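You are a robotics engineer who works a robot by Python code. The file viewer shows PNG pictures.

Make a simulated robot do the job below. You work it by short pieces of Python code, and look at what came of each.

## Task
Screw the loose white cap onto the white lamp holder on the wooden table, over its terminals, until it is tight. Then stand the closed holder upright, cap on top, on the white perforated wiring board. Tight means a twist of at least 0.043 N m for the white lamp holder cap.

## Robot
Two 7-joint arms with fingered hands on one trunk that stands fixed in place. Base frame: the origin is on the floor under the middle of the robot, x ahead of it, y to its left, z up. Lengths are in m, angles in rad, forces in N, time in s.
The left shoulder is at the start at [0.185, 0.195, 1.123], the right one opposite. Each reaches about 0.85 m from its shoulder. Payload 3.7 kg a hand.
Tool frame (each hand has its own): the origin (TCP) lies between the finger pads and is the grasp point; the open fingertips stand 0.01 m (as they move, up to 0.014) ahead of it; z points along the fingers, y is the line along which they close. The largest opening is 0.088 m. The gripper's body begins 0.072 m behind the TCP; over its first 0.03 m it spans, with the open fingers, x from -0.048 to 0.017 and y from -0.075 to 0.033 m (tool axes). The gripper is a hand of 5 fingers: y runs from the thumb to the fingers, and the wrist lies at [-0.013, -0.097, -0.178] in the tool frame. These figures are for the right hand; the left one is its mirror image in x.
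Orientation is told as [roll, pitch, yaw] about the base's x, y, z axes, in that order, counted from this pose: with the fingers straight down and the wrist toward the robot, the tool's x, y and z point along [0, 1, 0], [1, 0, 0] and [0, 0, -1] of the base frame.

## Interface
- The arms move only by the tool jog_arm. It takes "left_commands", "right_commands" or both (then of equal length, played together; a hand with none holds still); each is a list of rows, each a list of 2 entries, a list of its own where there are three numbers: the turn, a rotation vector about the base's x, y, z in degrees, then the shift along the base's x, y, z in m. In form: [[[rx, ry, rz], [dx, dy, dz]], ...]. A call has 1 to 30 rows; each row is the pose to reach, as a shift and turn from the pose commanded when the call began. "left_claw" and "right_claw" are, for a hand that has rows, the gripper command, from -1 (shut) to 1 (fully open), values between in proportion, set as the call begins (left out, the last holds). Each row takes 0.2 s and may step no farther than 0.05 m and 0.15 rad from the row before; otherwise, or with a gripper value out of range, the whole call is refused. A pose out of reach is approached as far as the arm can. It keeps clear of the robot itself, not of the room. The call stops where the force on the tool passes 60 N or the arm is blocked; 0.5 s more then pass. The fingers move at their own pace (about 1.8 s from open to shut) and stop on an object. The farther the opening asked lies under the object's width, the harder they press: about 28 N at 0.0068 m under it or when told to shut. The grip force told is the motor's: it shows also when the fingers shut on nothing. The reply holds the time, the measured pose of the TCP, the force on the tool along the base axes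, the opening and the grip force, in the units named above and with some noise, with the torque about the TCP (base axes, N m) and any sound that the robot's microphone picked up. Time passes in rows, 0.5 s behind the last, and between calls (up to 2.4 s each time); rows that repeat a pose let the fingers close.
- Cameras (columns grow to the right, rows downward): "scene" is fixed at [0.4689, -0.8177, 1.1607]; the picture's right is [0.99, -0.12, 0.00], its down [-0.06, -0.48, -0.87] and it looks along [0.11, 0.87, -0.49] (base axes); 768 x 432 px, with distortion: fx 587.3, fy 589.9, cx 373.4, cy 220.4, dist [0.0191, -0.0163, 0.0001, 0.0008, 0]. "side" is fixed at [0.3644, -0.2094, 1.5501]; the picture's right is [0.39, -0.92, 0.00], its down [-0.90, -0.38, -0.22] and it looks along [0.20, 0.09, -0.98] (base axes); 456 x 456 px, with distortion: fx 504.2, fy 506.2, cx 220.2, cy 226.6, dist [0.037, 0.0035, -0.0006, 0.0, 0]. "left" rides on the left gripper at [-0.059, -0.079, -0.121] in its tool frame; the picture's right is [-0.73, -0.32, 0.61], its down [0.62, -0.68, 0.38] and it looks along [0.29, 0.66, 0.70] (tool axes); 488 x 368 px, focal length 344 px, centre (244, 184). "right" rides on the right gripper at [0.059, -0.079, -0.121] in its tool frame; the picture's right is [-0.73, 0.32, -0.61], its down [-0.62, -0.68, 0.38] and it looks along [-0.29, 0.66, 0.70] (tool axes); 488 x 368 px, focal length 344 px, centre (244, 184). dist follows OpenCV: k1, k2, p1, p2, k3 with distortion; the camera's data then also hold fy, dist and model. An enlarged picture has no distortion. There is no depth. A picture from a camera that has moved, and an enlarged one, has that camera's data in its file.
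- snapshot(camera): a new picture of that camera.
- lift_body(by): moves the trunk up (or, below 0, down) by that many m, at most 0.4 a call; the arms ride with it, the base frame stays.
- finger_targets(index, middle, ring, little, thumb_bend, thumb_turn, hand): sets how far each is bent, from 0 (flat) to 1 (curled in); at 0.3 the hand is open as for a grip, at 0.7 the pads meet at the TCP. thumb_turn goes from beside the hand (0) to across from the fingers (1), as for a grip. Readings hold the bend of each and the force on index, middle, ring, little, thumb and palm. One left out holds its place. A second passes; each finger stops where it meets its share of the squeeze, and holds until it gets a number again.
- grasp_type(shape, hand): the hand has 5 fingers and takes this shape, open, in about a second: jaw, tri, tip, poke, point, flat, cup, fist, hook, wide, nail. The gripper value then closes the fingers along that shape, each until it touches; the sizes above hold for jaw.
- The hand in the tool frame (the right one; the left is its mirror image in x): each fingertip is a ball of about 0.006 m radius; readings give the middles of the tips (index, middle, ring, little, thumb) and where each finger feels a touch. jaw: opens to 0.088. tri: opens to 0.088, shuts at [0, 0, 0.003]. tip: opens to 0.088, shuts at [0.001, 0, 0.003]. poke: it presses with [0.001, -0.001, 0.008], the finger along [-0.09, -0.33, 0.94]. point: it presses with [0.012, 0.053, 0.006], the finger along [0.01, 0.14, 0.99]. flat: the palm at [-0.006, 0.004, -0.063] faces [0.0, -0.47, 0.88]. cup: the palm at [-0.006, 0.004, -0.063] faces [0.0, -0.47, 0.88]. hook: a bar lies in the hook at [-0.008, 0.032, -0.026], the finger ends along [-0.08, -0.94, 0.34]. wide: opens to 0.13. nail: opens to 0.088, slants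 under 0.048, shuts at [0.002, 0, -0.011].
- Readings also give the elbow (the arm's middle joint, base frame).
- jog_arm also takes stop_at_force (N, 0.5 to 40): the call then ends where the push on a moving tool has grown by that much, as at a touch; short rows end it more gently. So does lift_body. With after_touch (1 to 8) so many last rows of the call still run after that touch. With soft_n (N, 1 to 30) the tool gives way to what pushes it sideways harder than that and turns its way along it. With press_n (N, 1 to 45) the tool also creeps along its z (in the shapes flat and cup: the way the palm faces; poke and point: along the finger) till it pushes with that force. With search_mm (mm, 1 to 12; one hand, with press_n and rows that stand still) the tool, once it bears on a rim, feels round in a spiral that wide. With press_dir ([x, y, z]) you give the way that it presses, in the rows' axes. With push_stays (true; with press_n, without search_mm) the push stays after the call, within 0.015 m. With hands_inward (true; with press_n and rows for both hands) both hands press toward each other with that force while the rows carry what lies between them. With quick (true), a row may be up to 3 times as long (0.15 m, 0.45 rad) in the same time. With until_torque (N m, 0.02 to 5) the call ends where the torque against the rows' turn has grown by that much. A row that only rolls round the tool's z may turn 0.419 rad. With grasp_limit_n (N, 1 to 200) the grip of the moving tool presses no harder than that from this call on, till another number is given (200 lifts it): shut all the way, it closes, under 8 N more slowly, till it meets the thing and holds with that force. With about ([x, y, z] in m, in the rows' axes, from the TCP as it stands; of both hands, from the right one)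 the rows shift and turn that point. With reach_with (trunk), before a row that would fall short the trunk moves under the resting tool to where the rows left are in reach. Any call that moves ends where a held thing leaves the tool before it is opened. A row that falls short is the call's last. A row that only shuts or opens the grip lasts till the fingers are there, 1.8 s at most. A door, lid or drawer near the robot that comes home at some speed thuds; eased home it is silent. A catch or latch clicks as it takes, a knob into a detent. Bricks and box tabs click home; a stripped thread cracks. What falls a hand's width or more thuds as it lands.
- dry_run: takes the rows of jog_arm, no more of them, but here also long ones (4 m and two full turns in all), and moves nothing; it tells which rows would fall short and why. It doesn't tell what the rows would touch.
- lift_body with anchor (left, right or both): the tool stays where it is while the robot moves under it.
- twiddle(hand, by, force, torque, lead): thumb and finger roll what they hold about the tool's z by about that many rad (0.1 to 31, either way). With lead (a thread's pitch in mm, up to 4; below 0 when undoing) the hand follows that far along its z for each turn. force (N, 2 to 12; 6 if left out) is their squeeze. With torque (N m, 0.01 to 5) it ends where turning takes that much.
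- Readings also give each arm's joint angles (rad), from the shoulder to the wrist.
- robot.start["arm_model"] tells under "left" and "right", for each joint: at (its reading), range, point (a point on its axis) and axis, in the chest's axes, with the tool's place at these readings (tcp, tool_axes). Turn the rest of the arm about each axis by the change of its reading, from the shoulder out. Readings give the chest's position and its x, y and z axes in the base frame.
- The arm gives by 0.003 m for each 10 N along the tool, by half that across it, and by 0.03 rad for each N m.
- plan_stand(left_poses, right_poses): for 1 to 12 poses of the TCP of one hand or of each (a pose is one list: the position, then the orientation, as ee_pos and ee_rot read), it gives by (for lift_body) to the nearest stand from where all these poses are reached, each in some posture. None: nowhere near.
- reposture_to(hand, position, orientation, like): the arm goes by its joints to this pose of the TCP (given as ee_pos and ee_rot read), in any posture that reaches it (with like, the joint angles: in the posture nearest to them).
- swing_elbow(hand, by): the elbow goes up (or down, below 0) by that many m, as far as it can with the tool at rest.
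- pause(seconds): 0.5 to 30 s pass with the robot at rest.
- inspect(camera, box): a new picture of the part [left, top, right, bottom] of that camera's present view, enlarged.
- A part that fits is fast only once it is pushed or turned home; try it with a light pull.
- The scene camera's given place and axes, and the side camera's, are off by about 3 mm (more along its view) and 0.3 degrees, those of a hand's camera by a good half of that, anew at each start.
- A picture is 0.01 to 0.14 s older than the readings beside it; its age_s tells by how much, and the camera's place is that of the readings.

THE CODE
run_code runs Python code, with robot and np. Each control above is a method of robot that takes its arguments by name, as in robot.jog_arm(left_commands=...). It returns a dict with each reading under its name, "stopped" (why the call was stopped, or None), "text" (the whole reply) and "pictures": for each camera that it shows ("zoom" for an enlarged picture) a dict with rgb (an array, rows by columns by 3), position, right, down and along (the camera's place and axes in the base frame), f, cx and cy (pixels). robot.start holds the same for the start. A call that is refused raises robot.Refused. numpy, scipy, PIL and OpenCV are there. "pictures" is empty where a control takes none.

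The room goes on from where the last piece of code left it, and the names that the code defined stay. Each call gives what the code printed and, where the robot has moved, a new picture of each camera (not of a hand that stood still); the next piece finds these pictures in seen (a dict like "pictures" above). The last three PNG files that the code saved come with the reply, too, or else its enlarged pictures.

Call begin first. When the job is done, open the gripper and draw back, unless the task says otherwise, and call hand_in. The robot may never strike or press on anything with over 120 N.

Request:
begin()

```text
The code runs in /workdir/runs/start0.
t: 0.0
left_ee_pos: [0.5924, 0.0763, 0.9028]
left_ee_rot: [0.0, -0.001, 0.0]
left_force: [-0.3, -0.2, -0.7]
left_ft_torque: [0.03, -0.03, 0.0]
left_width: 0.0877
left_grasp_force: 0.0
left_shape: jaw
left_bend: [0.3, 0.3, 0.3, 0.3, 0.3, 0.97]
left_finger forces: [0.1, 0.0, 0.0, 0.0, 0.1, 0.1]
left_fingertips: [[-0.0048, 0.0488, 0.0023], [0.0088, 0.0501, 0.003], [0.0225, 0.0497, -0.0004], [0.0356, 0.0485, -0.0157], [0.0003, -0.0501, 0.0015]]
left_joint angles: [1.031, 0.284, -0.578, 2.25, 0.206, -2.011, 0.702]
left_elbow: [0.3763, 0.2702, 0.8629]
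right_ee_pos: [0.4552, -0.3923, 0.8443]
right_ee_rot: [0.001, -0.001, 0.001]
right_force: [1.3, 0.0, -0.7]
right_ft_torque: [0.0, 0.01, 0.0]
right_width: 0.0874
right_grasp_force: 0.0
right_shape: jaw
right_bend: [0.3, 0.3, 0.3, 0.3, 0.3, 0.97]
right_finger forces: [0.1, 0.0, 0.0, 0.0, 0.0, 0.0]
right_fingertips: [[0.005, 0.0491, 0.0022], [-0.0092, 0.0502, 0.0031], [-0.0228, 0.0505, 0.0], [-0.0365, 0.0478, -0.0164], [-0.0003, -0.0505, 0.0005]]
right_joint angles: [-0.506, 0.991, 0.806, 2.396, 0.93, -1.031, 0.417]
right_elbow: [0.0625, -0.4838, 1.0141]
trunk travel left (down, up): [-0.147, 0.268]
chest position: [0.167, 0.0002, 1.1319]
chest axes: [[0.8891, -0.0002, -0.4577], [0.0002, 1.0, 0.0], [0.4577, -0.0001, 0.8891]]
at 0 s; pictures: scene, right, left, side
```

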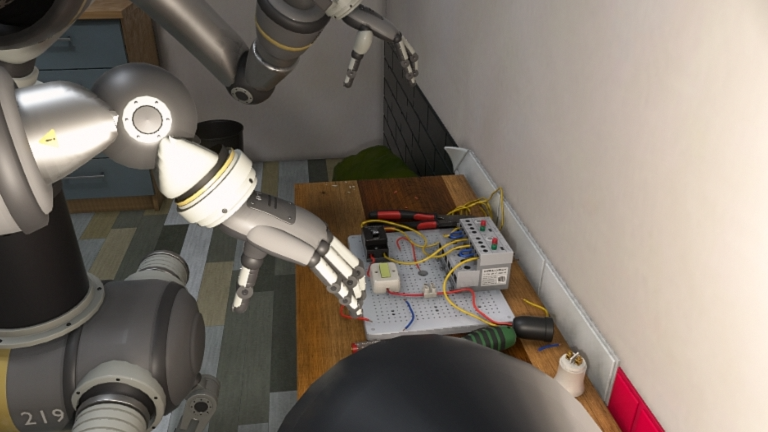

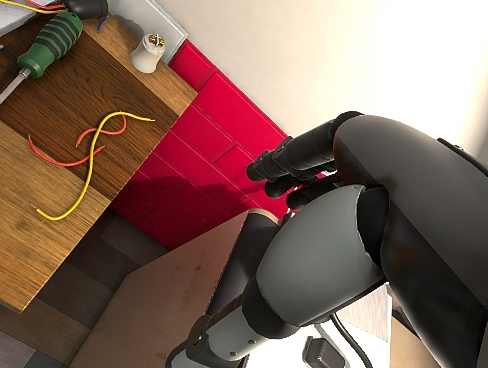

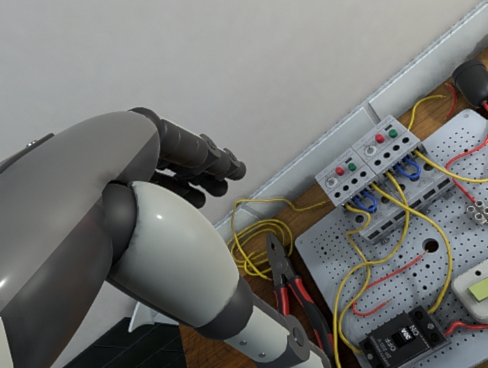

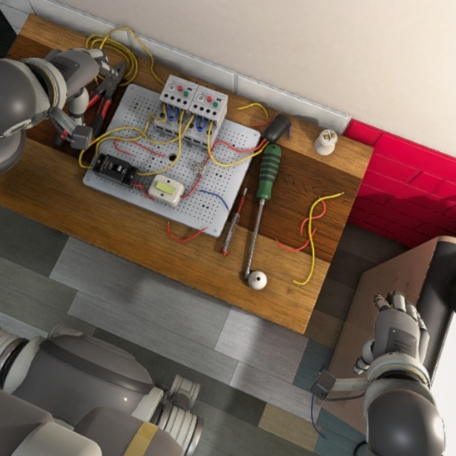

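```python
print(robot.start.keys())
for k,v in robot.start['pictures'].items():
    print(k,{a:(np.round(b,4).tolist() if a not in('rgb','model') else (b.shape if a=='rgb' else b)) for a,b in v.items()})
print(robot.start['arm_model'])
from PIL import Image
def save(p,name):
    Image.fromarray(p['rgb'].astype(np.uint8)).save(name)
z1=robot.inspect(camera='side',box=[285,105,361,181]); 
z2=robot.inspect(camera='side',box=[220,242,296,318]); 
z3=robot.inspect(camera='scene',box=[510,320,638,410]); 
for z in (z1,z2,z3):
    print(z['text']); print({a:(np.round(b,4).tolist() if a not in('rgb','model') else (b.shape if a=='rgb' else b)) for a,b in z['pictures']['zoom'].items()})
```

```text
dict_keys(['stopped', 'text', 't', 'left_ee_pos', 'left_ee_rot', 'left_force', 'left_ft_torque', 'left_width', 'left_grasp_force', 'left_shape', 'left_bend', 'left_finger forces', 'left_fingertips', 'left_joint angles', 'left_elbow', 'right_ee_pos', 'right_ee_rot', 'right_force', 'right_ft_torque', 'right_width', 'right_grasp_force', 'right_shape', 'right_bend', 'right_finger forces', 'right_fingertips', 'right_joint angles', 'right_elbow', 'trunk travel left (down, up)', 'chest position', 'chest axes', 'pictures', 'arm_model'])
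scene {'position': [0.4689, -0.8177, 1.1607], 'right': [0.9923, -0.1237, 0.0], 'down': [-0.0604, -0.4842, -0.8729], 'along': [0.108, 0.8662, -0.488], 'f': 587.3, 'cx': 373.4, 'cy': 220.4, 'fy': 589.9, 'dist': [0.0191, -0.0163, 0.0001, 0.0008, 0.0], 'model': 'radial', 'age_s': 0.052, 'rgb': (432, 768, 3)}
right {'position': [0.3759, -0.3321, 0.9642], 'right': [0.3233, -0.7263, 0.6067], 'down': [-0.6811, -0.6237, -0.3836], 'along': [0.6569, -0.2892, -0.6963], 'f': 344.2, 'cx': 244.0, 'cy': 184.0, 'age_s': 0.034, 'rgb': (368, 488, 3)}
left {'position': [0.5142, 0.0183, 1.0226], 'right': [-0.3227, -0.7254, -0.608], 'down': [-0.682, 0.6236, -0.382], 'along': [0.6563, 0.2914, -0.696], 'f': 344.2, 'cx': 244.0, 'cy': 184.0, 'age_s': 0.037, 'rgb': (368, 488, 3)}
side {'position': [0.3644, -0.2094, 1.5501], 'right': [0.3906, -0.9206, 0.0], 'down': [-0.8978, -0.3809, -0.2213], 'along': [0.2037, 0.0864, -0.9752], 'f': 504.2, 'cx': 220.2, 'cy': 226.6, 'fy': 506.2, 'dist': [0.037, 0.0035, -0.0006, 0.0, 0.0], 'model': 'radial', 'age_s': 0.037, 'rgb': (456, 456, 3)}
{'left': {'at': [1.03219, 0.28379, -0.5784, 2.25043, 0.20577, -2.0101, 0.70127], 'range': [[-1.15192, 2.96706], [-0.40143, 2.56563], [-2.56563, 2.56563], [0.03491, 2.51327], [-2.86234, 2.86234], [-2.00713, 2.00713], [-3.00197, 3.00197]], 'point': [[0.02, 0.125, 0.0], [0.02, 0.195, 0.0], [0.1023, 0.2229, -0.0492], [0.3111, 0.2724, -0.1447], [0.3329, 0.2116, -0.0647], [0.3158, 0.0896, 0.104], [0.3653, 0.0896, 0.0801]], 'axis': [[0.0, -1.0, 0.0], [0.5129, 0.0, 0.8585], [-0.8241, -0.28, 0.4924], [-0.0791, -0.8039, -0.5895], [0.0817, 0.5841, -0.8075], [-0.2805, -0.764, -0.581], [-0.9004, -0.0004, 0.4352]], 'slides': [False, False, False, False, False, False, False], 'tcp': [0.4833, 0.0771, -0.0099], 'tool_axes': [[-0.0004, 1.0, 0.0002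], [0.8894, 0.0002, 0.4572], [0.4572, 0.0004, -0.8894]]}, 'right': {'at': [-0.50684, 0.99187, 0.80669, 2.39634, 0.93096, -1.03062, 0.41696], 'range': [[-1.15192, 2.96706], [-0.40143, 2.56563], [-2.56563, 2.56563], [0.03491, 2.51327], [-2.86234, 2.86234], [-2.00713, 2.00713], [-3.00197, 3.00197]], 'point': [[0.02, -0.125, 0.0], [0.02, -0.195, 0.0], [-0.0065, -0.2786, -0.0477], [-0.0414, -0.4854, -0.1534], [0.052, -0.477, -0.1115], [0.2201, -0.4045, -0.0108], [0.2696, -0.4045, -0.0348]], 'axis': [[0.0, -1.0, 0.0], [-0.8742, 0.0, 0.4855], [-0.2656, -0.8371, -0.4783], [-0.35, -0.3785, 0.8569], [0.8044, 0.3474, 0.482], [0.1762, -0.9142, 0.3649], [0.9003, -0.0003, -0.4353]], 'slides': [False, False, False, False, False, False, False], 'tcp': [0.3875, -0.3919, -0.1247], 'tool_axes': [[0.0001, 1.0, -0.0004], [0.8894, 0.0001, 0.457], [0.457, -0.0004, -0.8894]]}}
6.02 times; it has an f, cx and cy of its own
{'position': [0.3644, -0.2094, 1.5501], 'right': [0.3906, -0.9206, 0.0], 'down': [-0.8978, -0.3809, -0.2213], 'along': [0.2037, 0.0864, -0.9752], 'f': 3036.4, 'cx': -389.2, 'cy': 727.6, 'age_s': 0.037, 'rgb': (456, 456, 3)}
6.01 times; it has an f, cx and cy of its own
{'position': [0.3644, -0.2094, 1.5501], 'right': [0.3906, -0.9206, 0.0], 'down': [-0.8978, -0.3809, -0.2213], 'along': [0.2037, 0.0864, -0.9752], 'f': 3029.8, 'cx': 0.9, 'cy': -91.5, 'age_s': 0.037, 'rgb': (456, 456, 3)}
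4.86 times; it has an f, cx and cy of its own
{'position': [0.4689, -0.8177, 1.1607], 'right': [0.9923, -0.1237, 0.0], 'down': [-0.0604, -0.4842, -0.8729], 'along': [0.108, 0.8662, -0.488], 'f': 2855.9, 'cx': -587.2, 'cy': -480.2, 'age_s': 0.052, 'rgb': (435, 768, 3)}
at 0 s; pictures: 002_zoom.png, 003_zoom.png, 004_zoom.png
```

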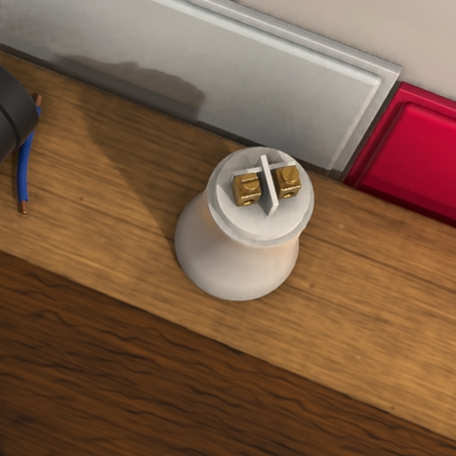

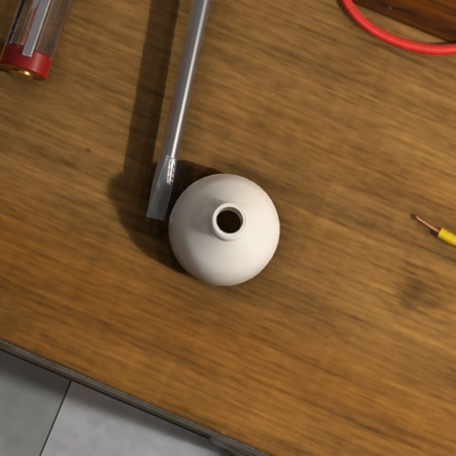

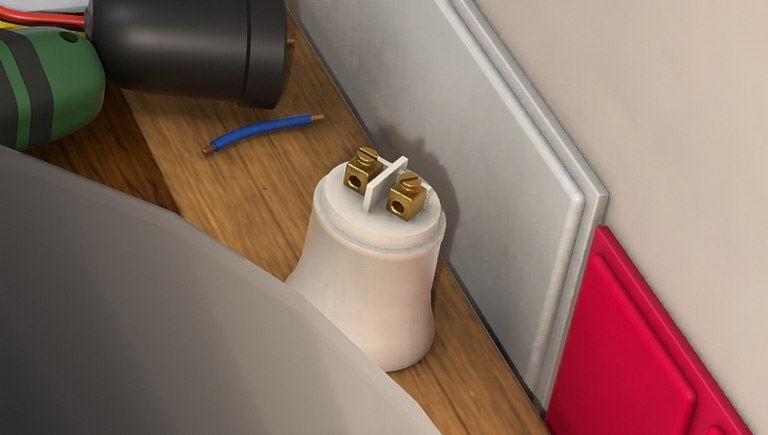

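```python
import cv2
from scipy.spatial.transform import Rotation as Rot
np.set_printoptions(precision=4,suppress=True,linewidth=150)
def ray(p,u,v):
    fx=p['f'];fy=p.get('fy',fx)
    x=(u-p['cx'])/fx;y=(v-p['cy'])/fy
    if 'dist' in p:
        K=np.array([[fx,0,p['cx']],[0,fy,p['cy']],[0,0,1.]])
        x,y=cv2.undistortPoints(np.array([[[u,v]]],float),K,np.array(p['dist'],float))[0,0]
    d=x*np.array(p['right'])+y*np.array(p['down'])+np.array(p['along'])
    return np.array(p['position'],float),d/np.linalg.norm(d)
def onz(p,u,v,z):
    o,d=ray(p,u,v);return o+d*(z-o[2])/d[2]
def tri(*obs):
    A=np.zeros((3,3));b=np.zeros(3);rs=[]
    for p,u,v in obs:
        o,d=ray(p,u,v);M=np.eye(3)-np.outer(d,d);A+=M;b+=M@o;rs.append((o,M))
    X=np.linalg.solve(A,b)
    return X,[round(float(np.linalg.norm(M@(X-o))),4) for o,M in rs]
def proj(p,X):
    X=np.atleast_2d(X)-np.array(p['position'])
    x=X@np.array(p['right']);y=X@np.array(p['down']);z=X@np.array(p['along'])
    x=x/z;y=y/z
    if 'dist' in p:
        k1,k2,p1,p2,k3=p['dist'];r2=x*x+y*y;k=1+k1*r2+k2*r2*r2+k3*r2**3
        x,y=x*k+2*p1*x*y+p2*(r2+2*x*x),y*k+p1*(r2+2*y*y)+2*p2*x*y
    return np.stack([p['cx']+p['f']*x,p['cy']+p.get('fy',p['f'])*y],1)
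def zoom(cam,box):
    return robot.inspect(camera=cam,box=[int(b) for b in box])['pictures']['zoom']
Z1,Z2,Z3=[z['pictures']['zoom'] for z in (z1,z2,z3)]
S0=robot.start['pictures']
print('screw1',tri((Z1,247,184),(Z3,367,153)))
print('screw2',tri((Z1,289,176),(Z3,409,179)))
print('blue wire end',tri((Z1,25,212),(Z3,204,152)))
print('blue wire end2',tri((Z1,39,96),(Z3,324,117)))
Z4=zoom('right',[110,15,192,90])
Z5=zoom('side',[70,60,290,280])
Z6=zoom('scene',[330,190,570,370])
```

```text
screw1 (array([ 0.808 , -0.2474,  0.6192]), [0.0004, 0.0004])
screw2 (array([ 0.8154, -0.2591,  0.6195]), [0.0008, 0.0008])
blue wire end (array([ 0.7938, -0.1825,  0.564 ]), [0.0011, 0.0011])
blue wire end2 (array([ 0.8367, -0.1713,  0.5635]), [0.0007, 0.0007])
at 0 s; pictures: 005_zoom.png, 006_zoom.png, 007_zoom.png
```

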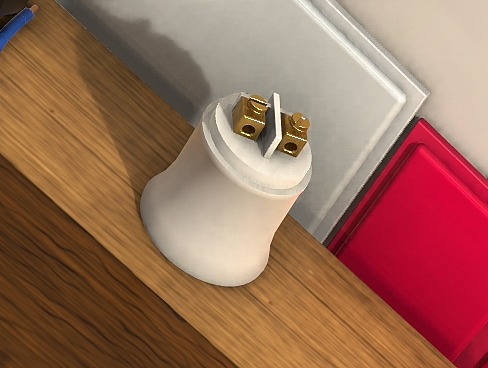

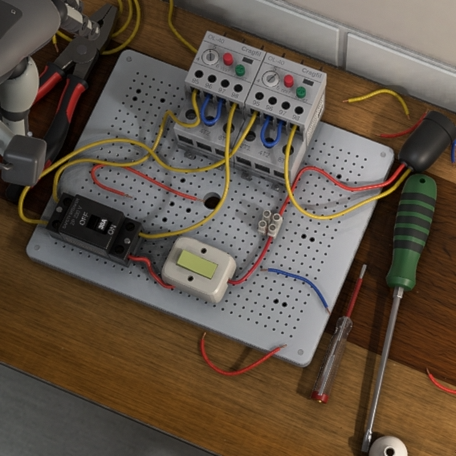

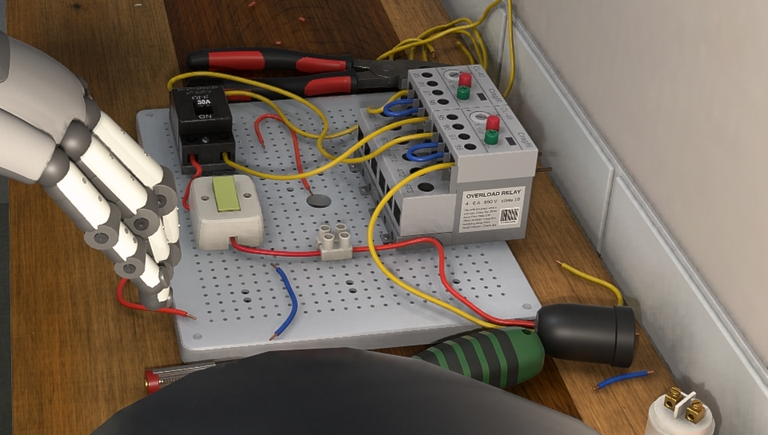

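```python
print('screw1',tri((Z1,247,184),(Z3,367,153),(Z4,257,102)))
print('screw2',tri((Z1,289,176),(Z3,409,179),(Z4,301,120)))
print('red tile corner',tri((Z1,401,83),(Z3,600,226),(Z4,419,117)))
print('white tile corner',tri((Z1,402,66),(Z3,607,194),(Z4,430,93)))
print('tile bottom',tri((Z1,343,181),(Z3,545,415),(Z4,327,247)))
for nm,uv in dict(a=(10,55),b=(200,135),c=(343,181)).items(): print(nm,onz(Z1,*uv,0.562))
s=S0['side']
for nm,uv in dict(frontright=(305,332),backright=(373,148),frontleft=(0,205),cap=(257,280)).items(): print(nm,onz(s,*uv,0.562))
print('board corners', tri((Z5,300,352),(Z6,197,336)), tri((Z5,383,151),(Z6,525,306)))
print('cap hole', [onz(Z2,229,220,z) for z in (0.58,0.59,0.6)])
for uv in [(169,230),(280,230),(224,174),(224,286)]: print(onz(Z2,*uv,0.57))
for uv in [(176,240),(298,245),(238,300)]: print('base',onz(Z1,*uv,0.565))
for uv in [(207,197),(314,197),(260,147),(260,247)]: print('top',onz(Z1,*uv,0.605))
for uv in [(158,217),(168,160),(200,0)]: print('sd',onz(Z2,*uv,0.565))
```

```text
screw1 (array([ 0.808 , -0.2474,  0.6193]), [0.0004, 0.0005, 0.0002])
screw2 (array([ 0.8154, -0.259 ,  0.6197]), [0.0007, 0.0009, 0.0003])
red tile corner (array([ 0.8606, -0.2812,  0.6181]), [0.0018, 0.0016, 0.0007])
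white tile corner (array([ 0.8616, -0.2791,  0.6272]), [0.0016, 0.0014, 0.0002])
tile bottom (array([ 0.857 , -0.2819,  0.5507]), [0.0017, 0.0023, 0.0031])
a [ 0.8487 -0.1563  0.562 ]
b [ 0.8465 -0.2284  0.562 ]
c [ 0.8498 -0.2802  0.562 ]
frontright [ 0.4444 -0.3518  0.562 ]
backright [ 0.8477 -0.3485  0.562 ]
frontleft [0.4383 0.3038 0.562 ]
cap [ 0.5005 -0.2301  0.562 ]
board corners (array([ 0.5561, -0.1165,  0.5758]), [0.0006, 0.0006]) (array([ 0.7741, -0.112 ,  0.5757]), [0.003, 0.003])
cap hole [array([ 0.5013, -0.2309,  0.58  ]), array([ 0.4999, -0.2306,  0.59  ]), array([ 0.4985, -0.2304,  0.6   ])]
[ 0.4921 -0.2144  0.57  ]
[ 0.5061 -0.2475  0.57  ]
[ 0.5159 -0.224   0.57  ]
[ 0.4823 -0.2376  0.57  ]
base [ 0.8053 -0.2343  0.565 ]
base [ 0.82   -0.2738  0.565 ]
base [ 0.7931 -0.2617  0.565 ]
top [ 0.8057 -0.2375  0.605 ]
top [ 0.8196 -0.2702  0.605 ]
top [ 0.8293 -0.2475  0.605 ]
top [ 0.796  -0.2598  0.605 ]
sd [ 0.4953 -0.2095  0.565 ]
sd [ 0.5138 -0.2054  0.565 ]
sd [ 0.5673 -0.195   0.565 ]
at 0 s; pictures: none, as the robot has not moved
```

```python
a=zoom('side',[256,200,456,456])
b=zoom('right',[100,180,488,368])
c=zoom('scene',[230,200,768,432])
```

```text
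at 0 s; pictures: 008_zoom.png, 009_zoom.png, 010_zoom.png
```

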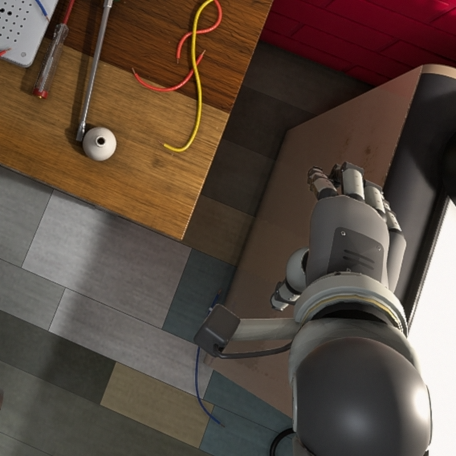

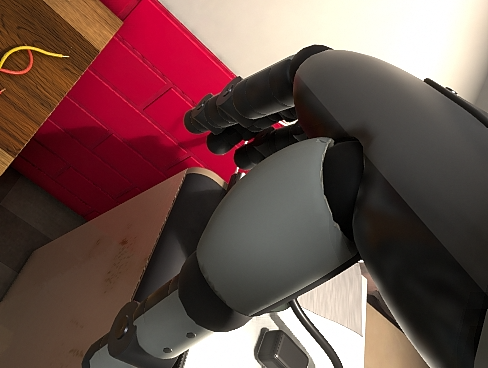

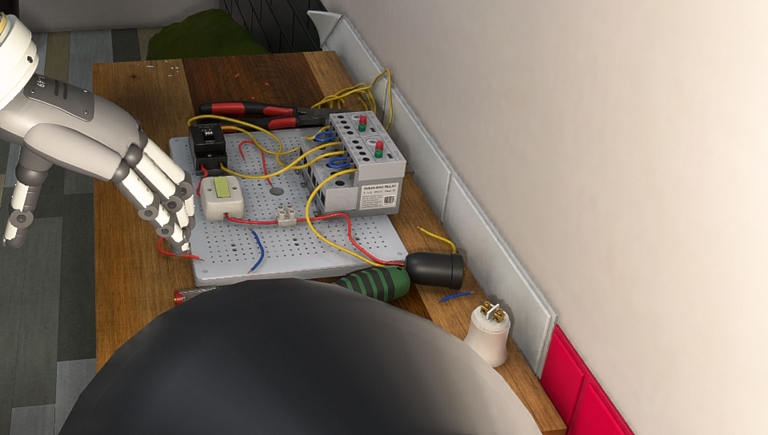

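```python
print('cab corner',tri((a,421,66),(b,187,168)))
print('cab bottom',tri((a,287,130),(S0['right'],122,273)))
for z in (0.8,0.9,1.0): print('dome top',z,onz(S0['scene'],430,335,z))
R0=np.array([[0,1,0],[1,0,0],[0,0,-1]],float).T
def Rof(rpy): return Rot.from_euler('xyz',rpy).as_matrix()@R0
def rpyof(R): return Rot.from_matrix(R@R0.T).as_euler('xyz')
AM=robot.start['arm_model']
def fk(side,q,st):
    m=AM[side];C=np.array(st['chest axes']).T;c=np.array(st['chest position'])
    R=np.eye(3);t=np.zeros(3);pts=[]
    for i in range(7):
        p=np.array(m['point'][i]);ax=np.array(m['axis'][i]);ax=ax/np.linalg.norm(ax)
        pts.append(c+C@(R@p+t))
        Ri=Rot.from_rotvec(ax*(q[i]-m['at'][i])).as_matrix()
        t=R@(p-Ri@p)+t;R=R@Ri
    tcp=c+C@(R@np.array(m['tcp'])+t)
    return tcp,C@R@np.array(m['tool_axes']).T,np.array(pts)
st=robot.start
print(fk('right',st['right_joint angles'],st))
def pose(p,rpy): return list(map(float,p))+list(map(float,rpy))
for rpy in ([0,0,0],[0,-0.3,0],[0,-0.6,0],[0,0,0.8],[0,0,1.57],[0,-0.5,0.8]):
    try:
        r=robot.plan_stand(right_poses=[pose([0.812,-0.2535,0.588],rpy)]);print(rpy,r['text'])
    except robot.Refused as e: print(e)
```

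```text
cab corner (array([ 0.7209, -0.5272,  0.5605]), [0.0009, 0.0009])
cab bottom (array([ 0.7191, -0.5193,  0.021 ]), [0.007, 0.007])
dome top 0.8 [ 0.5741 -0.4005  0.8   ]
dome top 0.9 [ 0.545  -0.5162  0.9   ]
dome top 1.0 [ 0.5158 -0.6318  1.    ]
(array([ 0.4544, -0.392 ,  0.8435]), array([[ 0.0011,  0.9999, -0.0006],
       [ 1.    , -0.0011, -0.0006],
       [-0.0006, -0.0006, -0.9999]]), array([[ 0.1848, -0.1248,  1.1227],
       [ 0.1847, -0.1948,  1.1227],
       [ 0.1393, -0.2783,  1.0924],
       [ 0.0598, -0.485 ,  1.0142],
       [ 0.162 , -0.4767,  1.0087],
       [ 0.3576, -0.4044,  1.0214],
       [ 0.3906, -0.4045,  0.9774]]))
[0, 0, 0] by: -0.1
[0, -0.3, 0] by: -0.1
[0, -0.6, 0] by: -0.1
[0, 0, 0.8] by: -0.1
[0, 0, 1.57] by: None
[0, -0.5, 0.8] by: -0.1
at 0 s; pictures: scene, side
```

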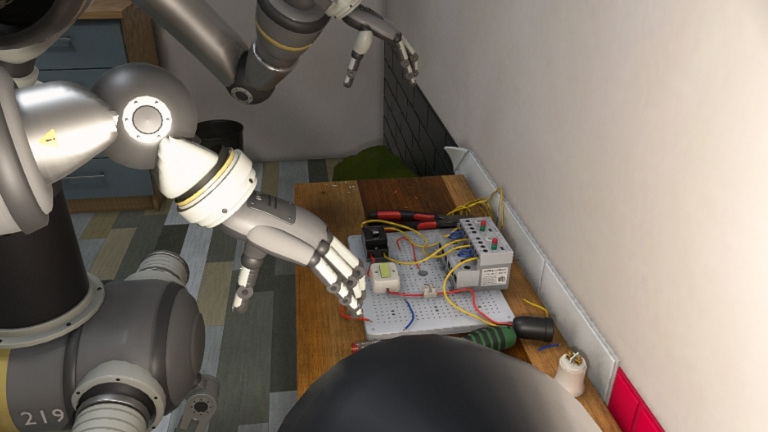

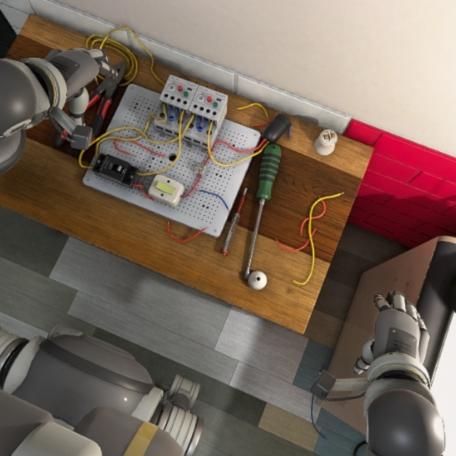

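```python
ST=dict(robot.start)
def upd(r):
    global ST
    ST.update({k:v for k,v in r.items() if k!='pictures'});return r
def cur(h): return np.array(ST[h+'_ee_pos'],float),Rof(ST[h+'_ee_rot'])
def rows_to(h,p,R=None,step=0.03,rstep=0.12,n=None,frm=None):
    p0,Ra=frm if frm is not None else cur(h)
    d=np.array(p,float)-p0
    rv=np.zeros(3) if R is None else Rot.from_matrix(R@Ra.T).as_rotvec()
    if n is None: n=max(1,int(np.ceil(max(np.linalg.norm(d)/step,np.linalg.norm(rv)/rstep))))
    return [[(np.degrees(rv)*(i+1)/n).tolist(),(d*(i+1)/n).tolist()] for i in range(n)]
def show(h,r=None):
    r=r or ST
    print(h,'pos',r[h+'_ee_pos'],'rot',r[h+'_ee_rot'],'F',r[h+'_force'],'T',r[h+'_ft_torque'],'w',r[h+'_width'],'gf',r[h+'_grasp_force'],'ff',r[h+'_finger forces'],'elbow',r[h+'_elbow'],'stopped',r.get('stopped'))
def jog(h,rows,claw=None,**kw):
    k={h+'_commands':rows}
    if claw is not None:k[h+'_claw']=claw
    r=upd(robot.jog_arm(**k,**kw));show(h,r);return r
def go(h,p,R=None,claw=None,step=0.03,rstep=0.12,hold=0,**kw):
    rows=rows_to(h,p,R,step,rstep);rows+= [rows[-1]]*hold
    return jog(h,rows,claw,**kw)
def dry(h,p,R=None):
    r=robot.dry_run(**{h+'_commands':rows_to(h,p,R,0.04,0.14)});print(r['text']);return r
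Z0=[[0,0,0],[0,0,0]]
r=go('right',[0.48,-0.26,0.82],Rof([0,0,0]))
r=upd(robot.lift_body(by=-0.1));print(r['text'])
r=go('right',[0.49,-0.25,0.68],Rof([0,0,0]))
```

```text
right pos [0.4706, -0.3093, 0.8276] rot [0.0, -0.001, -0.001] F [-0.3, 0.2, 1.3] T [0.02, 0.01, 0.03] w 0.0874 gf 0.0 ff [0.0, 0.0, 0.0, 0.1, 0.1, 0.1] elbow [0.13, -0.5085, 1.0219] stopped None
t: 3.0
left_ee_pos: [0.5909, 0.0779, 0.8048]
left_ee_rot: [0.0, -0.003, 0.001]
left_force: [1.0, 0.7, 0.1]
left_ft_torque: [-0.02, 0.0, 0.02]
left_width: 0.0877
left_grasp_force: 0.0
left_shape: jaw
left_bend: [0.3, 0.3, 0.3, 0.3, 0.3, 0.97]
left_finger forces: [0.0, 0.1, 0.0, 0.0, 0.0, 0.1]
left_fingertips: [[-0.0048, 0.0488, 0.0023], [0.0088, 0.0501, 0.003], [0.0225, 0.0497, -0.0004], [0.0356, 0.0485, -0.0157], [0.0003, -0.0501, 0.0015]]
left_joint angles: [1.663, 0.607, -1.005, 2.503, 0.553, -2.014, 1.307]
left_elbow: [0.4879, 0.3649, 0.8394]
right_ee_pos: [0.4359, -0.3107, 0.6444]
right_ee_rot: [-0.002, 0.327, -0.003]
right_force: [-1.2, 0.3, -0.8]
right_ft_torque: [0.03, 0.0, 0.0]
right_width: 0.0874
right_grasp_force: 0.0
right_shape: jaw
right_bend: [0.3, 0.3, 0.3, 0.3, 0.3, 0.97]
right_finger forces: [0.0, 0.0, 0.0, 0.0, 0.0, 0.0]
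right_fingertips: [[0.005, 0.0491, 0.0022], [-0.0092, 0.0502, 0.0031], [-0.0228, 0.0505, 0.0], [-0.0365, 0.0478, -0.0164], [-0.0003, -0.0505, 0.0005]]
right_joint angles: [-0.188, 1.1, 0.347, 2.515, 0.63, -1.168, 0.757]
right_elbow: [0.1554, -0.4942, 0.9178]
trunk travel left (down, up): [-0.047, 0.368]
chest position: [0.246, 0.0002, 1.0315]
chest axes: [[0.6932, 0.0, -0.7208], [0.0, 1.0, 0.0], [0.7208, 0.0, 0.6932]]
the right hand was carried 0.036 m aside
right pos [0.437, -0.3099, 0.6432] rot [-0.002, 0.329, -0.002] F [-0.5, -0.1, -0.4] T [-0.03, 0.0, 0.0] w 0.0874 gf 0.1 ff [0.0, 0.1, 0.1, 0.1, 0.0, 0.0] elbow [0.1576, -0.4977, 0.9136] stopped None
at 4 s; pictures: scene, right, left, side
```

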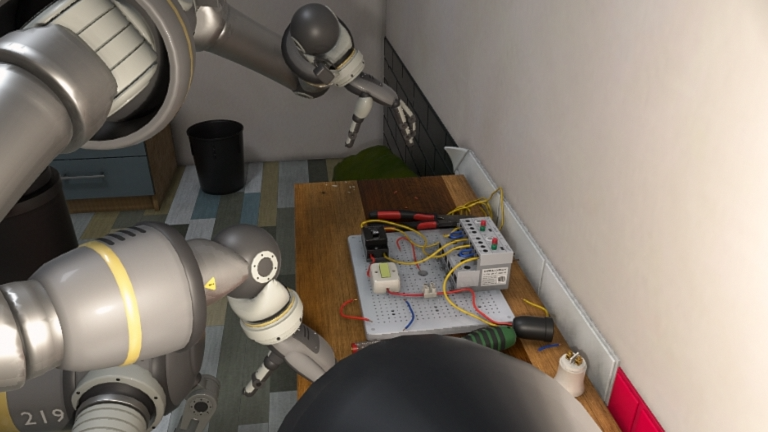

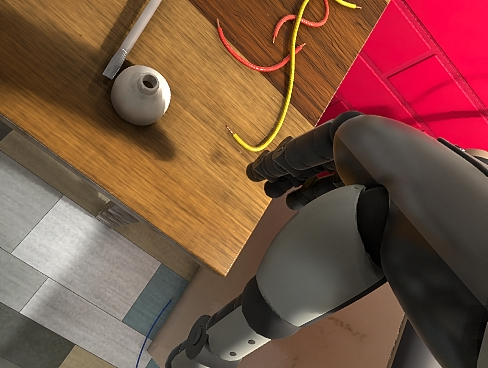

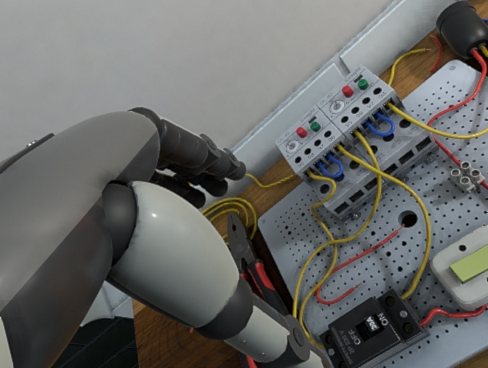

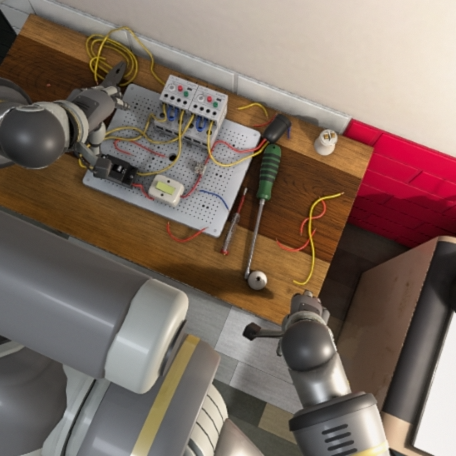

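```python
print(r['text'])
dry('right',[0.49,-0.25,0.68],Rof([0,0,0]))
dry('right',[0.6,-0.28,0.70],Rof([0,0,0]))
Zc=zoom('right',[95,50,185,135])
```

```text
t: 3.7
left_ee_pos: [0.593, 0.0776, 0.8018]
left_ee_rot: [0.0, -0.001, 0.002]
left_force: [0.7, -0.6, -0.5]
left_ft_torque: [-0.03, 0.02, -0.02]
left_width: 0.0877
left_grasp_force: 0.0
left_shape: jaw
left_bend: [0.3, 0.3, 0.3, 0.3, 0.3, 0.97]
left_finger forces: [0.1, 0.0, 0.0, 0.0, 0.0, 0.1]
left_fingertips: [[-0.0048, 0.0488, 0.0023], [0.0088, 0.0501, 0.003], [0.0225, 0.0497, -0.0004], [0.0356, 0.0485, -0.0157], [0.0003, -0.0501, 0.0015]]
left_joint angles: [1.662, 0.609, -1.004, 2.499, 0.553, -2.012, 1.306]
left_elbow: [0.4862, 0.3636, 0.837]
right_ee_pos: [0.437, -0.3099, 0.6432]
right_ee_rot: [-0.002, 0.329, -0.002]
right_force: [-0.5, -0.1, -0.4]
right_ft_torque: [-0.03, 0.0, 0.0]
right_width: 0.0874
right_grasp_force: 0.1
right_shape: jaw
right_bend: [0.3, 0.3, 0.3, 0.3, 0.3, 0.97]
right_finger forces: [0.0, 0.1, 0.1, 0.1, 0.0, 0.0]
right_fingertips: [[0.005, 0.0491, 0.0022], [-0.0092, 0.0502, 0.0031], [-0.0228, 0.0505, 0.0], [-0.0365, 0.0478, -0.0164], [-0.0003, -0.0505, 0.0005]]
right_joint angles: [-0.175, 1.107, 0.332, 2.51, 0.63, -1.168, 0.764]
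right_elbow: [0.1576, -0.4977, 0.9136]
right hand out of reach, approached as far as the arm can: row 1 (row 1: joint 4 at its end (1 is at the shoulder); short by 0.027 m and 0.105 rad)
right joints allow a turn about the tool's z of: [0.0, -4.189]
trunk travel left (down, up): [-0.047, 0.368]
chest position: [0.2464, 0.0002, 1.0313]
chest axes: [[0.6927, 0.0, -0.7212], [0.0, 1.0, 0.0], [0.7212, 0.0, 0.6927]]
right hand would fall short: row 1, 2, 3 (row 1: joint 4 at its end (1 is at the shoulder); short by 0.028 m and 0.105 rad; the last pose is in reach with the trunk moved by 0.05 m; with reach_with the robot looks for a place from which the rows are in reach)
right fingertips at the last pose, as now bent (base frame): [[0.54, -0.243, 0.679], [0.541, -0.257, 0.678], [0.541, -0.271, 0.681], [0.539, -0.284, 0.697], [0.441, -0.249, 0.679]]
every row is in reach
right fingertips at the last pose, as now bent (base frame): [[0.65, -0.273, 0.699], [0.651, -0.287, 0.698], [0.651, -0.301, 0.701], [0.649, -0.314, 0.717], [0.551, -0.279, 0.699]]
at 4 s; pictures: scene, side, 024_zoom.png
```

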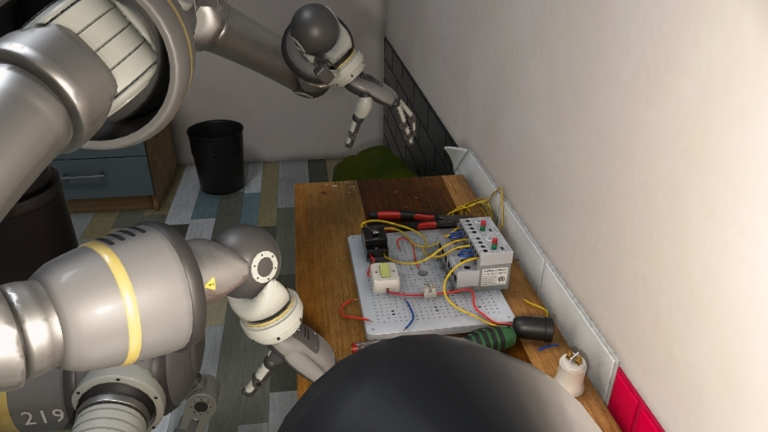

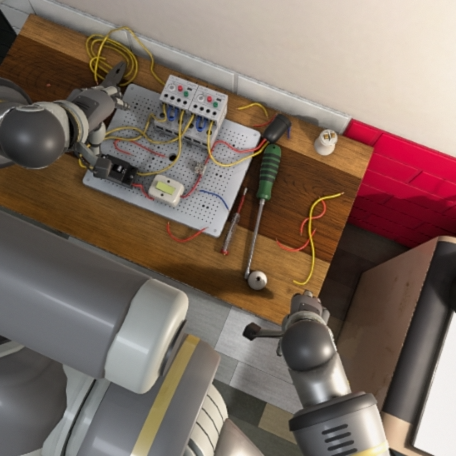

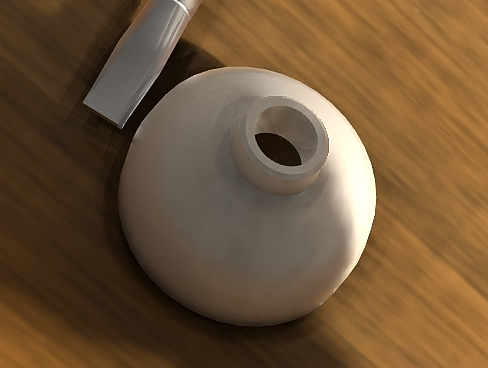

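```python
print('neck top',tri((Z2,229,219),(Zc,286,136)))
print('sd tip',tri((Z2,156,218),(Zc,101,116)))
from PIL import ImageDraw
def overlay(p,circles,name,scale=2,pts=()):
    im=Image.fromarray(p['rgb'].astype(np.uint8)).resize((p['rgb'].shape[1]*scale,p['rgb'].shape[0]*scale),Image.BICUBIC)
    d=ImageDraw.Draw(im);t=np.linspace(0,2*np.pi,73)
    for c,r_,col in circles:
        P=np.stack([c[0]+r_*np.cos(t),c[1]+r_*np.sin(t),np.full_like(t,c[2])],1)
        uv=(proj(p,P)+0.0)*scale
        d.line([tuple(x) for x in uv],fill=col,width=1)
    for X,col in pts:
        u,v=proj(p,X)[0]*scale;d.line([(u-5,v),(u+5,v)],fill=col);d.line([(u,v-5),(u,v+5)],fill=col)
    im.save(name)
X,_=tri((Z2,229,219),(Zc,286,136))
cc=onz(Zc,286,136,X[2])
overlay(Zc,[((cc[0],cc[1],z),0.018,col) for z,col in ((0.562,'red'),(0.568,'green'),(0.574,'blue'))]+[(cc,0.0055,'red')],'o1.png')
```

```text
neck top (array([ 0.5   , -0.2305,  0.5911]), [0.0, 0.0])
sd tip (array([ 0.494 , -0.209 ,  0.5697]), [0.0001, 0.0001])
at 4 s; pictures: o1.png
```

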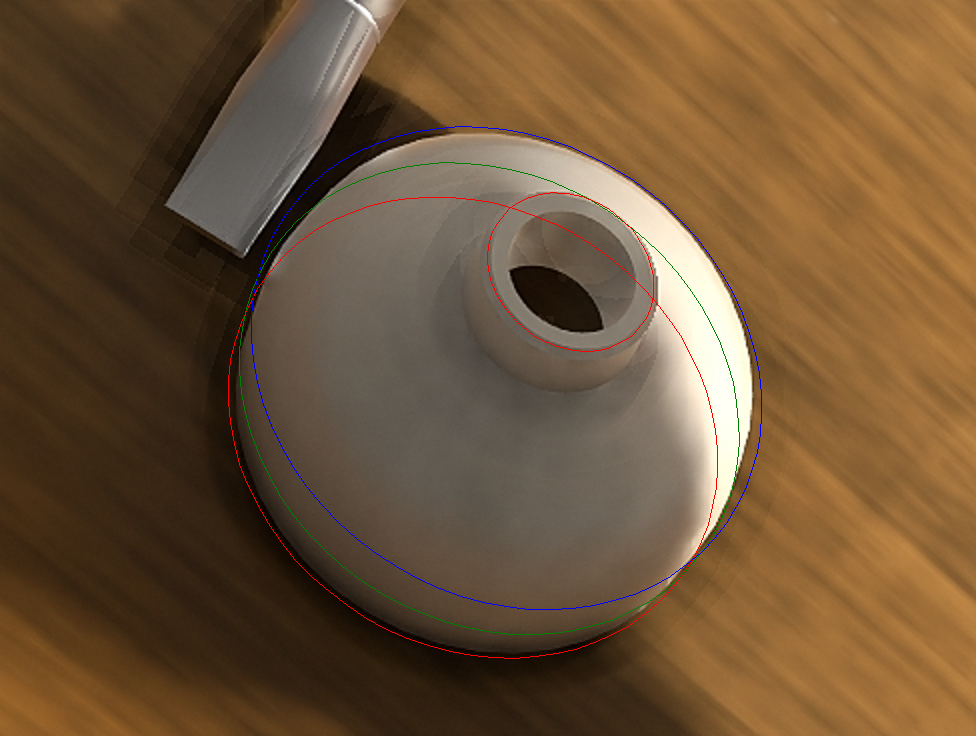

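```python
STD=('t:','left_','right_','trunk travel','chest ')
def extra(r):
    for l in r['text'].split('\n'):
        if not l.startswith(STD): print('   >',l)
def jog(h,rows,claw=None,**kw):
    k={h+'_commands':rows}
    if claw is not None:k[h+'_claw']=claw
    r=upd(robot.jog_arm(**k,**kw));show(h,r);extra(r);return r
def go(h,p,R=None,claw=None,step=0.03,rstep=0.12,hold=0,check=True,**kw):
    rows=rows_to(h,p,R,step,rstep)
    if check:
        t=robot.dry_run(**{h+'_commands':rows})['text']
        if 'every row is in reach' not in t: raise RuntimeError(t)
    rows+= [rows[-1]]*hold
    return jog(h,rows,claw,**kw)
r=go('right',[0.6,-0.28,0.70],Rof([0,0,0]))
r=upd(robot.grasp_type(shape='tri',hand='right'));extra(r)
print(r['right_width'],r['right_fingertips'],r['right_bend'])
for c in (0.5,0.2,-0.1,-0.3):
    r=jog('right',[Z0]*3,claw=c);print(c,r['right_fingertips'],r['right_bend'])
```

```text
right pos [0.601, -0.28, 0.7028] rot [-0.001, -0.001, -0.001] F [-0.4, 0.5, -0.4] T [-0.01, 0.01, 0.02] w 0.0877 gf 0.0 ff [0.0, 0.0, 0.1, 0.1, 0.0, 0.0] elbow [0.2674, -0.491, 0.8616] stopped None
   > right joints allow a turn about the tool's z of: [0.873, -4.014]
0.0862 [[0.0066, 0.0491, 0.0016], [-0.007, 0.0508, 0.0027], [-0.0211, -0.0068, -0.0445], [-0.0307, -0.007, -0.0472], [-0.0003, -0.0505, 0.0005]] [0.31, 0.3, 0.93, 0.93, 0.3, 0.97]
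right pos [0.6009, -0.2801, 0.7025] rot [-0.001, -0.001, -0.001] F [-0.1, -0.9, -0.5] T [0.0, -0.02, -0.02] w 0.0652 gf 0.1 ff [0.0, 0.1, 0.0, 0.0, 0.0, 0.0] elbow [0.2674, -0.491, 0.8616] stopped None
   > right joints allow a turn about the tool's z of: [0.873, -4.014]
0.5 [[0.0073, 0.0391, 0.0026], [-0.0076, 0.0388, 0.0035], [-0.0211, -0.0058, -0.0469], [-0.031, -0.0073, -0.0518], [0.0, -0.0388, 0.0021]] [0.4, 0.4, 0.95, 0.96, 0.4, 0.99]
right pos [0.6009, -0.2801, 0.7025] rot [-0.001, -0.001, -0.001] F [-0.1, -0.2, 0.2] T [0.0, 0.03, 0.01] w 0.0521 gf 0.0 ff [0.0, 0.0, 0.0, 0.1, 0.0, 0.1] elbow [0.2674, -0.491, 0.8616] stopped None
   > right joints allow a turn about the tool's z of: [0.873, -4.014]
0.2 [[0.007, 0.0315, 0.0035], [-0.0078, 0.0311, 0.0026], [-0.0211, -0.0058, -0.0469], [-0.031, -0.0073, -0.0518], [0.0007, -0.0331, 0.0025]] [0.46, 0.47, 0.95, 0.96, 0.46, 0.99]
right pos [0.6009, -0.2801, 0.7025] rot [-0.001, -0.001, -0.001] F [1.6, -0.5, -0.5] T [-0.01, 0.01, 0.03] w 0.0406 gf 0.1 ff [0.0, 0.0, 0.1, 0.0, 0.0, 0.0] elbow [0.2674, -0.491, 0.8616] stopped None
   > right joints allow a turn about the tool's z of: [0.873, -4.014]
-0.1 [[0.0066, 0.026, 0.0034], [-0.0075, 0.0261, 0.0037], [-0.0203, -0.0055, -0.0459], [-0.031, -0.0073, -0.0518], [-0.0004, -0.0275, 0.0019]] [0.52, 0.52, 0.95, 0.96, 0.51, 1.0]
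right pos [0.6009, -0.2801, 0.7025] rot [-0.001, -0.001, -0.001] F [0.2, -0.1, -0.4] T [-0.02, 0.02, -0.01] w 0.0323 gf 0.0 ff [0.1, 0.0, 0.0, 0.0, 0.1, 0.1] elbow [0.2674, -0.491, 0.8616] stopped None
   > right joints allow a turn about the tool's z of: [0.873, -4.014]
-0.3 [[0.0071, 0.0222, 0.003], [-0.0068, 0.0219, 0.0034], [-0.0203, -0.0055, -0.0459], [-0.0299, -0.0068, -0.052], [0.0001, -0.0224, 0.0019]] [0.56, 0.56, 0.95, 0.96, 0.55, 1.0]
at 12 s; pictures: scene, right, side
```

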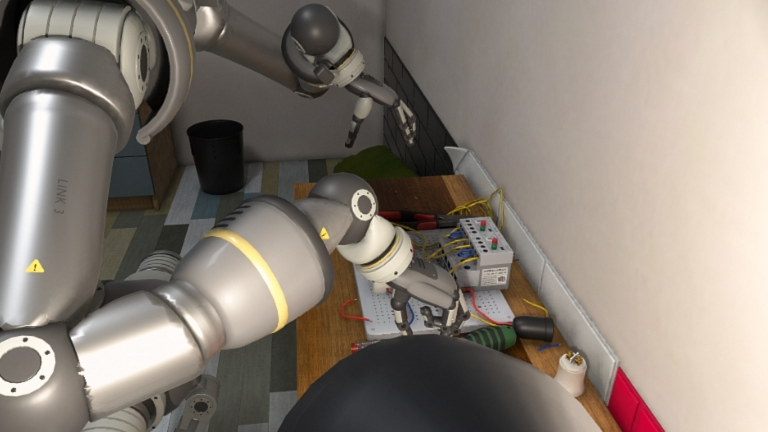

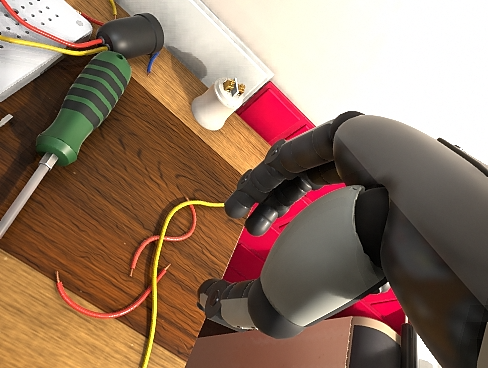

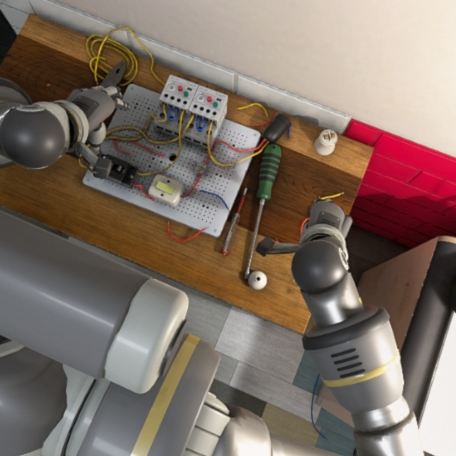

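```python
from scipy.optimize import least_squares
def Rside(az,tilt,hand='right'):
    a=np.array([np.cos(az),np.sin(az),0]);up=np.array([0,0,1.])
    z=a*np.cos(tilt)-up*np.sin(tilt);x=a*np.sin(tilt)+up*np.cos(tilt)
    if hand=='left':x=-x
    return np.stack([x,np.cross(z,x),z],1)
def ik(side,p,R,st,q0=None,w=0.02):
    rg=np.array(AM[side]['range']);mid=rg.mean(1);half=(rg[:,1]-rg[:,0])/2
    q0=np.clip(np.array(q0 if q0 is not None else ST[side+'_joint angles']),rg[:,0]+1e-3,rg[:,1]-1e-3)
    def f(q):
        t,Rr,_=fk(side,q,st)
        return np.r_[(t-p)*10,Rot.from_matrix(Rr@R.T).as_rotvec()*2,w*((q-mid)/half)**3]
    s=least_squares(f,q0,bounds=(rg[:,0],rg[:,1]))
    t,Rr,P=fk(side,s.x,st)
    return s.x,np.linalg.norm(t-p),np.linalg.norm(Rot.from_matrix(Rr@R.T).as_rotvec()),P
L0={k:robot.start[k] for k in('chest position','chest axes')};L1={k:ST[k] for k in L0}
D=np.radians
def rep(nm,side,p,R,st):
    q,e,er,P=ik(side,np.array(p),R,st);print(nm,np.round(q,2),'err %.3f %.3f'%(e,er),'elbow',P[3].round(3),'wrist',P[5].round(3))
for az in (0,15,30):
  for tl in (35,45):
    rep(f'R pick az{az} t{tl} L1','right',[0.812,-0.2535,0.585],Rside(D(az),D(tl)),L1)
for yaw in (0,-30,-60):
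    for z in (0.572,0.66): rep(f'L cap yaw{yaw} z{z} L0','left',[0.5,-0.23,z],Rof([0,0,D(yaw)]),L0)
for W in ([0.49,0.04],[0.48,-0.13]):
  for az in (45,70,90):
    rep(f'R hold {W} az{az} L0','right',W+[0.585],Rside(D(az),D(35)),L0)
  for yaw in (30,0,-30,-60,-90,-120,-150):
    rep(f'L screw {W} yaw{yaw} L0','left',W+[0.612],Rof([0,0,D(yaw)]),L0)
```

```text
R pick az0 t35 L1 [ 1.01  0.07 -0.2   1.41 -0.88 -1.03  2.39] err 0.000 0.000 elbow [ 0.356 -0.211  0.697] wrist [ 0.659 -0.157  0.677]
R pick az0 t45 L1 [ 1.07  0.09 -0.23  1.42 -0.72 -1.19  2.2 ] err 0.000 0.000 elbow [ 0.375 -0.218  0.704] wrist [ 0.677 -0.157  0.702]
R pick az15 t35 L1 [ 0.94  0.13 -0.14  1.5  -0.66 -0.78  2.12] err 0.000 0.000 elbow [ 0.333 -0.234  0.693] wrist [ 0.639 -0.199  0.677]
R pick az15 t45 L1 [ 1.    0.18 -0.21  1.51 -0.52 -1.    1.98] err 0.000 0.000 elbow [ 0.353 -0.249  0.701] wrist [ 0.657 -0.195  0.702]
R pick az30 t35 L1 [ 0.91  0.23 -0.1   1.52 -0.28 -0.59  1.75] err 0.000 0.000 elbow [ 0.324 -0.266  0.697] wrist [ 0.631 -0.246  0.677]
R pick az30 t45 L1 [ 0.97  0.29 -0.19  1.54 -0.23 -0.82  1.7 ] err 0.000 0.000 elbow [ 0.342 -0.283  0.705] wrist [ 0.647 -0.237  0.702]
L cap yaw0 z0.572 L0 [ 0.93 -0.31 -1.44  0.94 -0.24 -1.24  1.53] err 0.000 0.000 elbow [0.323 0.064 0.848] wrist [ 0.403 -0.217  0.75 ]
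L cap yaw0 z0.66 L0 [ 1.01 -0.24 -1.43  1.3  -0.15 -1.52  1.44] err 0.000 0.000 elbow [0.348 0.086 0.853] wrist [ 0.403 -0.217  0.838]
L cap yaw-30 z0.572 L0 [ 0.96 -0.16 -1.44  1.12 -0.09 -0.97  1.03] err 0.000 0.000 elbow [0.338 0.113 0.837] wrist [ 0.422 -0.171  0.75 ]
L cap yaw-30 z0.66 L0 [ 1.06 -0.1  -1.45  1.44  0.04 -1.23  1.01] err 0.000 0.000 elbow [0.37  0.133 0.852] wrist [ 0.422 -0.171  0.838]
L cap yaw-60 z0.572 L0 [ 1.02 -0.09 -1.42  1.13  0.34 -0.72  0.32] err 0.000 0.000 elbow [0.359 0.135 0.844] wrist [ 0.462 -0.14   0.75 ]
L cap yaw-60 z0.66 L0 [ 1.14 -0.02 -1.44  1.45  0.4  -0.97  0.43] err 0.000 0.000 elbow [0.392 0.16  0.863] wrist [ 0.462 -0.14   0.838]
R hold [0.49, 0.04] az45 L0 [ 0.19  0.08 -0.74  1.53 -1.32 -0.7   2.65] err 0.000 0.000 elbow [ 0.113 -0.202  0.796] wrist [0.313 0.    0.677]
R hold [0.49, 0.04] az70 L0 [ 0.16  0.12 -0.52  1.59 -0.41 -0.18  1.55] err 0.000 0.000 elbow [ 0.106 -0.219  0.799] wrist [ 0.347 -0.071  0.677]
R hold [0.49, 0.04] az90 L0 [ 0.44  0.41 -0.83  1.55  0.47 -0.13  0.94] err 0.000 0.000 elbow [ 0.192 -0.307  0.808] wrist [ 0.393 -0.113  0.677]
L screw [0.49, 0.04] yaw30 L0 [ 0.36  0.09 -0.72  1.82 -0.62 -1.46  1.25] err 0.000 0.000 elbow [0.168 0.207 0.789] wrist [0.4   0.002 0.79 ]
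L screw [0.49, 0.04] yaw0 L0 [ 0.41  0.33 -0.81  1.92 -0.32 -1.22  0.93] err 0.000 0.000 elbow [0.186 0.281 0.8  ] wrist [0.393 0.053 0.79 ]
L screw [0.49, 0.04] yaw-30 L0 [ 0.58  0.55 -0.94  1.93  0.07 -0.97  0.57] err 0.000 0.000 elbow [0.232 0.347 0.829] wrist [0.412 0.099 0.79 ]
L screw [0.49, 0.04] yaw-60 L0 [ 0.7   0.62 -0.98  1.86  0.61 -0.82 -0.12] err 0.000 0.000 elbow [0.266 0.369 0.849] wrist [0.452 0.13  0.79 ]
L screw [0.49, 0.04] yaw-90 L0 [ 0.89  0.62 -1.09  1.72  1.13 -0.9  -0.83] err 0.000 0.000 elbow [0.313 0.368 0.867] wrist [0.503 0.137 0.79 ]
L screw [0.49, 0.04] yaw-120 L0 [ 1.1   0.56 -1.26  1.55  1.44 -1.11 -1.36] err 0.000 0.000 elbow [0.366 0.346 0.886] wrist [0.549 0.118 0.79 ]
L screw [0.49, 0.04] yaw-150 L0 [ 1.28  0.44 -1.47  1.39  1.59 -1.31 -1.79] err 0.000 0.000 elbow [0.414 0.309 0.908] wrist [0.58  0.078 0.79 ]
R hold [0.48, -0.13] az45 L0 [-0.08 -0.01 -0.07  1.72 -0.38 -0.08  1.52] err 0.000 0.000 elbow [ 0.033 -0.19   0.825] wrist [ 0.303 -0.17   0.677]
R hold [0.48, -0.13] az70 L0 [ 0.09  0.53 -0.43  1.67  0.7  -0.01  0.78] err 0.000 0.000 elbow [ 0.1   -0.352  0.84 ] wrist [ 0.337 -0.241  0.677]
R hold [0.48, -0.13] az90 L0 [ 0.57  0.88 -1.1   1.57  0.6   0.22  1.17] err 0.000 0.000 elbow [ 0.221 -0.434  0.892] wrist [ 0.383 -0.283  0.677]
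L screw [0.48, -0.13] yaw30 L0 [ 0.66 -0.18 -1.12  1.37 -0.56 -1.65  1.61] err 0.000 0.000 elbow [0.256 0.11  0.808] wrist [ 0.39  -0.167  0.79 ]
L screw [0.48, -0.13] yaw0 L0 [ 0.69  0.   -1.2   1.56 -0.4  -1.41  1.24] err 0.000 0.000 elbow [0.268 0.169 0.8  ] wrist [ 0.383 -0.117  0.79 ]
L screw [0.48, -0.13] yaw-30 L0 [ 0.81  0.16 -1.28  1.65 -0.1  -1.14  0.85] err 0.000 0.000 elbow [0.301 0.22  0.811] wrist [ 0.402 -0.071  0.79 ]
L screw [0.48, -0.13] yaw-60 L0 [ 0.9   0.24 -1.28  1.63  0.33 -0.91  0.24] err 0.000 0.000 elbow [0.329 0.245 0.825] wrist [ 0.442 -0.04   0.79 ]
L screw [0.48, -0.13] yaw-90 L0 [ 1.02  0.23 -1.3   1.51  0.88 -0.88 -0.5 ] err 0.000 0.000 elbow [0.364 0.242 0.845] wrist [ 0.493 -0.033  0.79 ]
L screw [0.48, -0.13] yaw-120 L0 [ 1.17  0.14 -1.38  1.3   1.31 -1.05 -1.15] err 0.000 0.000 elbow [0.402 0.212 0.869] wrist [ 0.539 -0.052  0.79 ]
L screw [0.48, -0.13] yaw-150 L0 [ 1.29 -0.02 -1.49  1.04  1.53 -1.29 -1.68] err 0.000 0.000 elbow [0.428 0.16  0.896] wrist [ 0.57  -0.092  0.79 ]
at 12 s; pictures: none, as the robot has not moved
```

```python
Zh0=zoom('right',[178,62,260,140])
RP=Rside(D(20),D(35))
r=go('right',[0.70,-0.29,0.70],RP,claw=0.5)
Zh1=robot.snapshot(camera='right')['pictures']['right']
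print(proj(Zh1,[0.812,-0.2535,0.59]))
```

```text
right pos [0.7001, -0.2881, 0.6993] rot [0.963, -0.008, -1.225] F [0.9, -0.4, 0.4] T [0.01, -0.01, -0.01] w 0.0638 gf 0.1 ff [0.0, 0.0, 0.0, 0.0, 0.0, 0.0] elbow [0.2297, -0.2691, 0.6918] stopped None
   > right joints allow a turn about the tool's z of: [1.571, -5.585]
[[136.5487 309.8588]]
at 15 s; pictures: scene, right, side, 034_zoom.png
```

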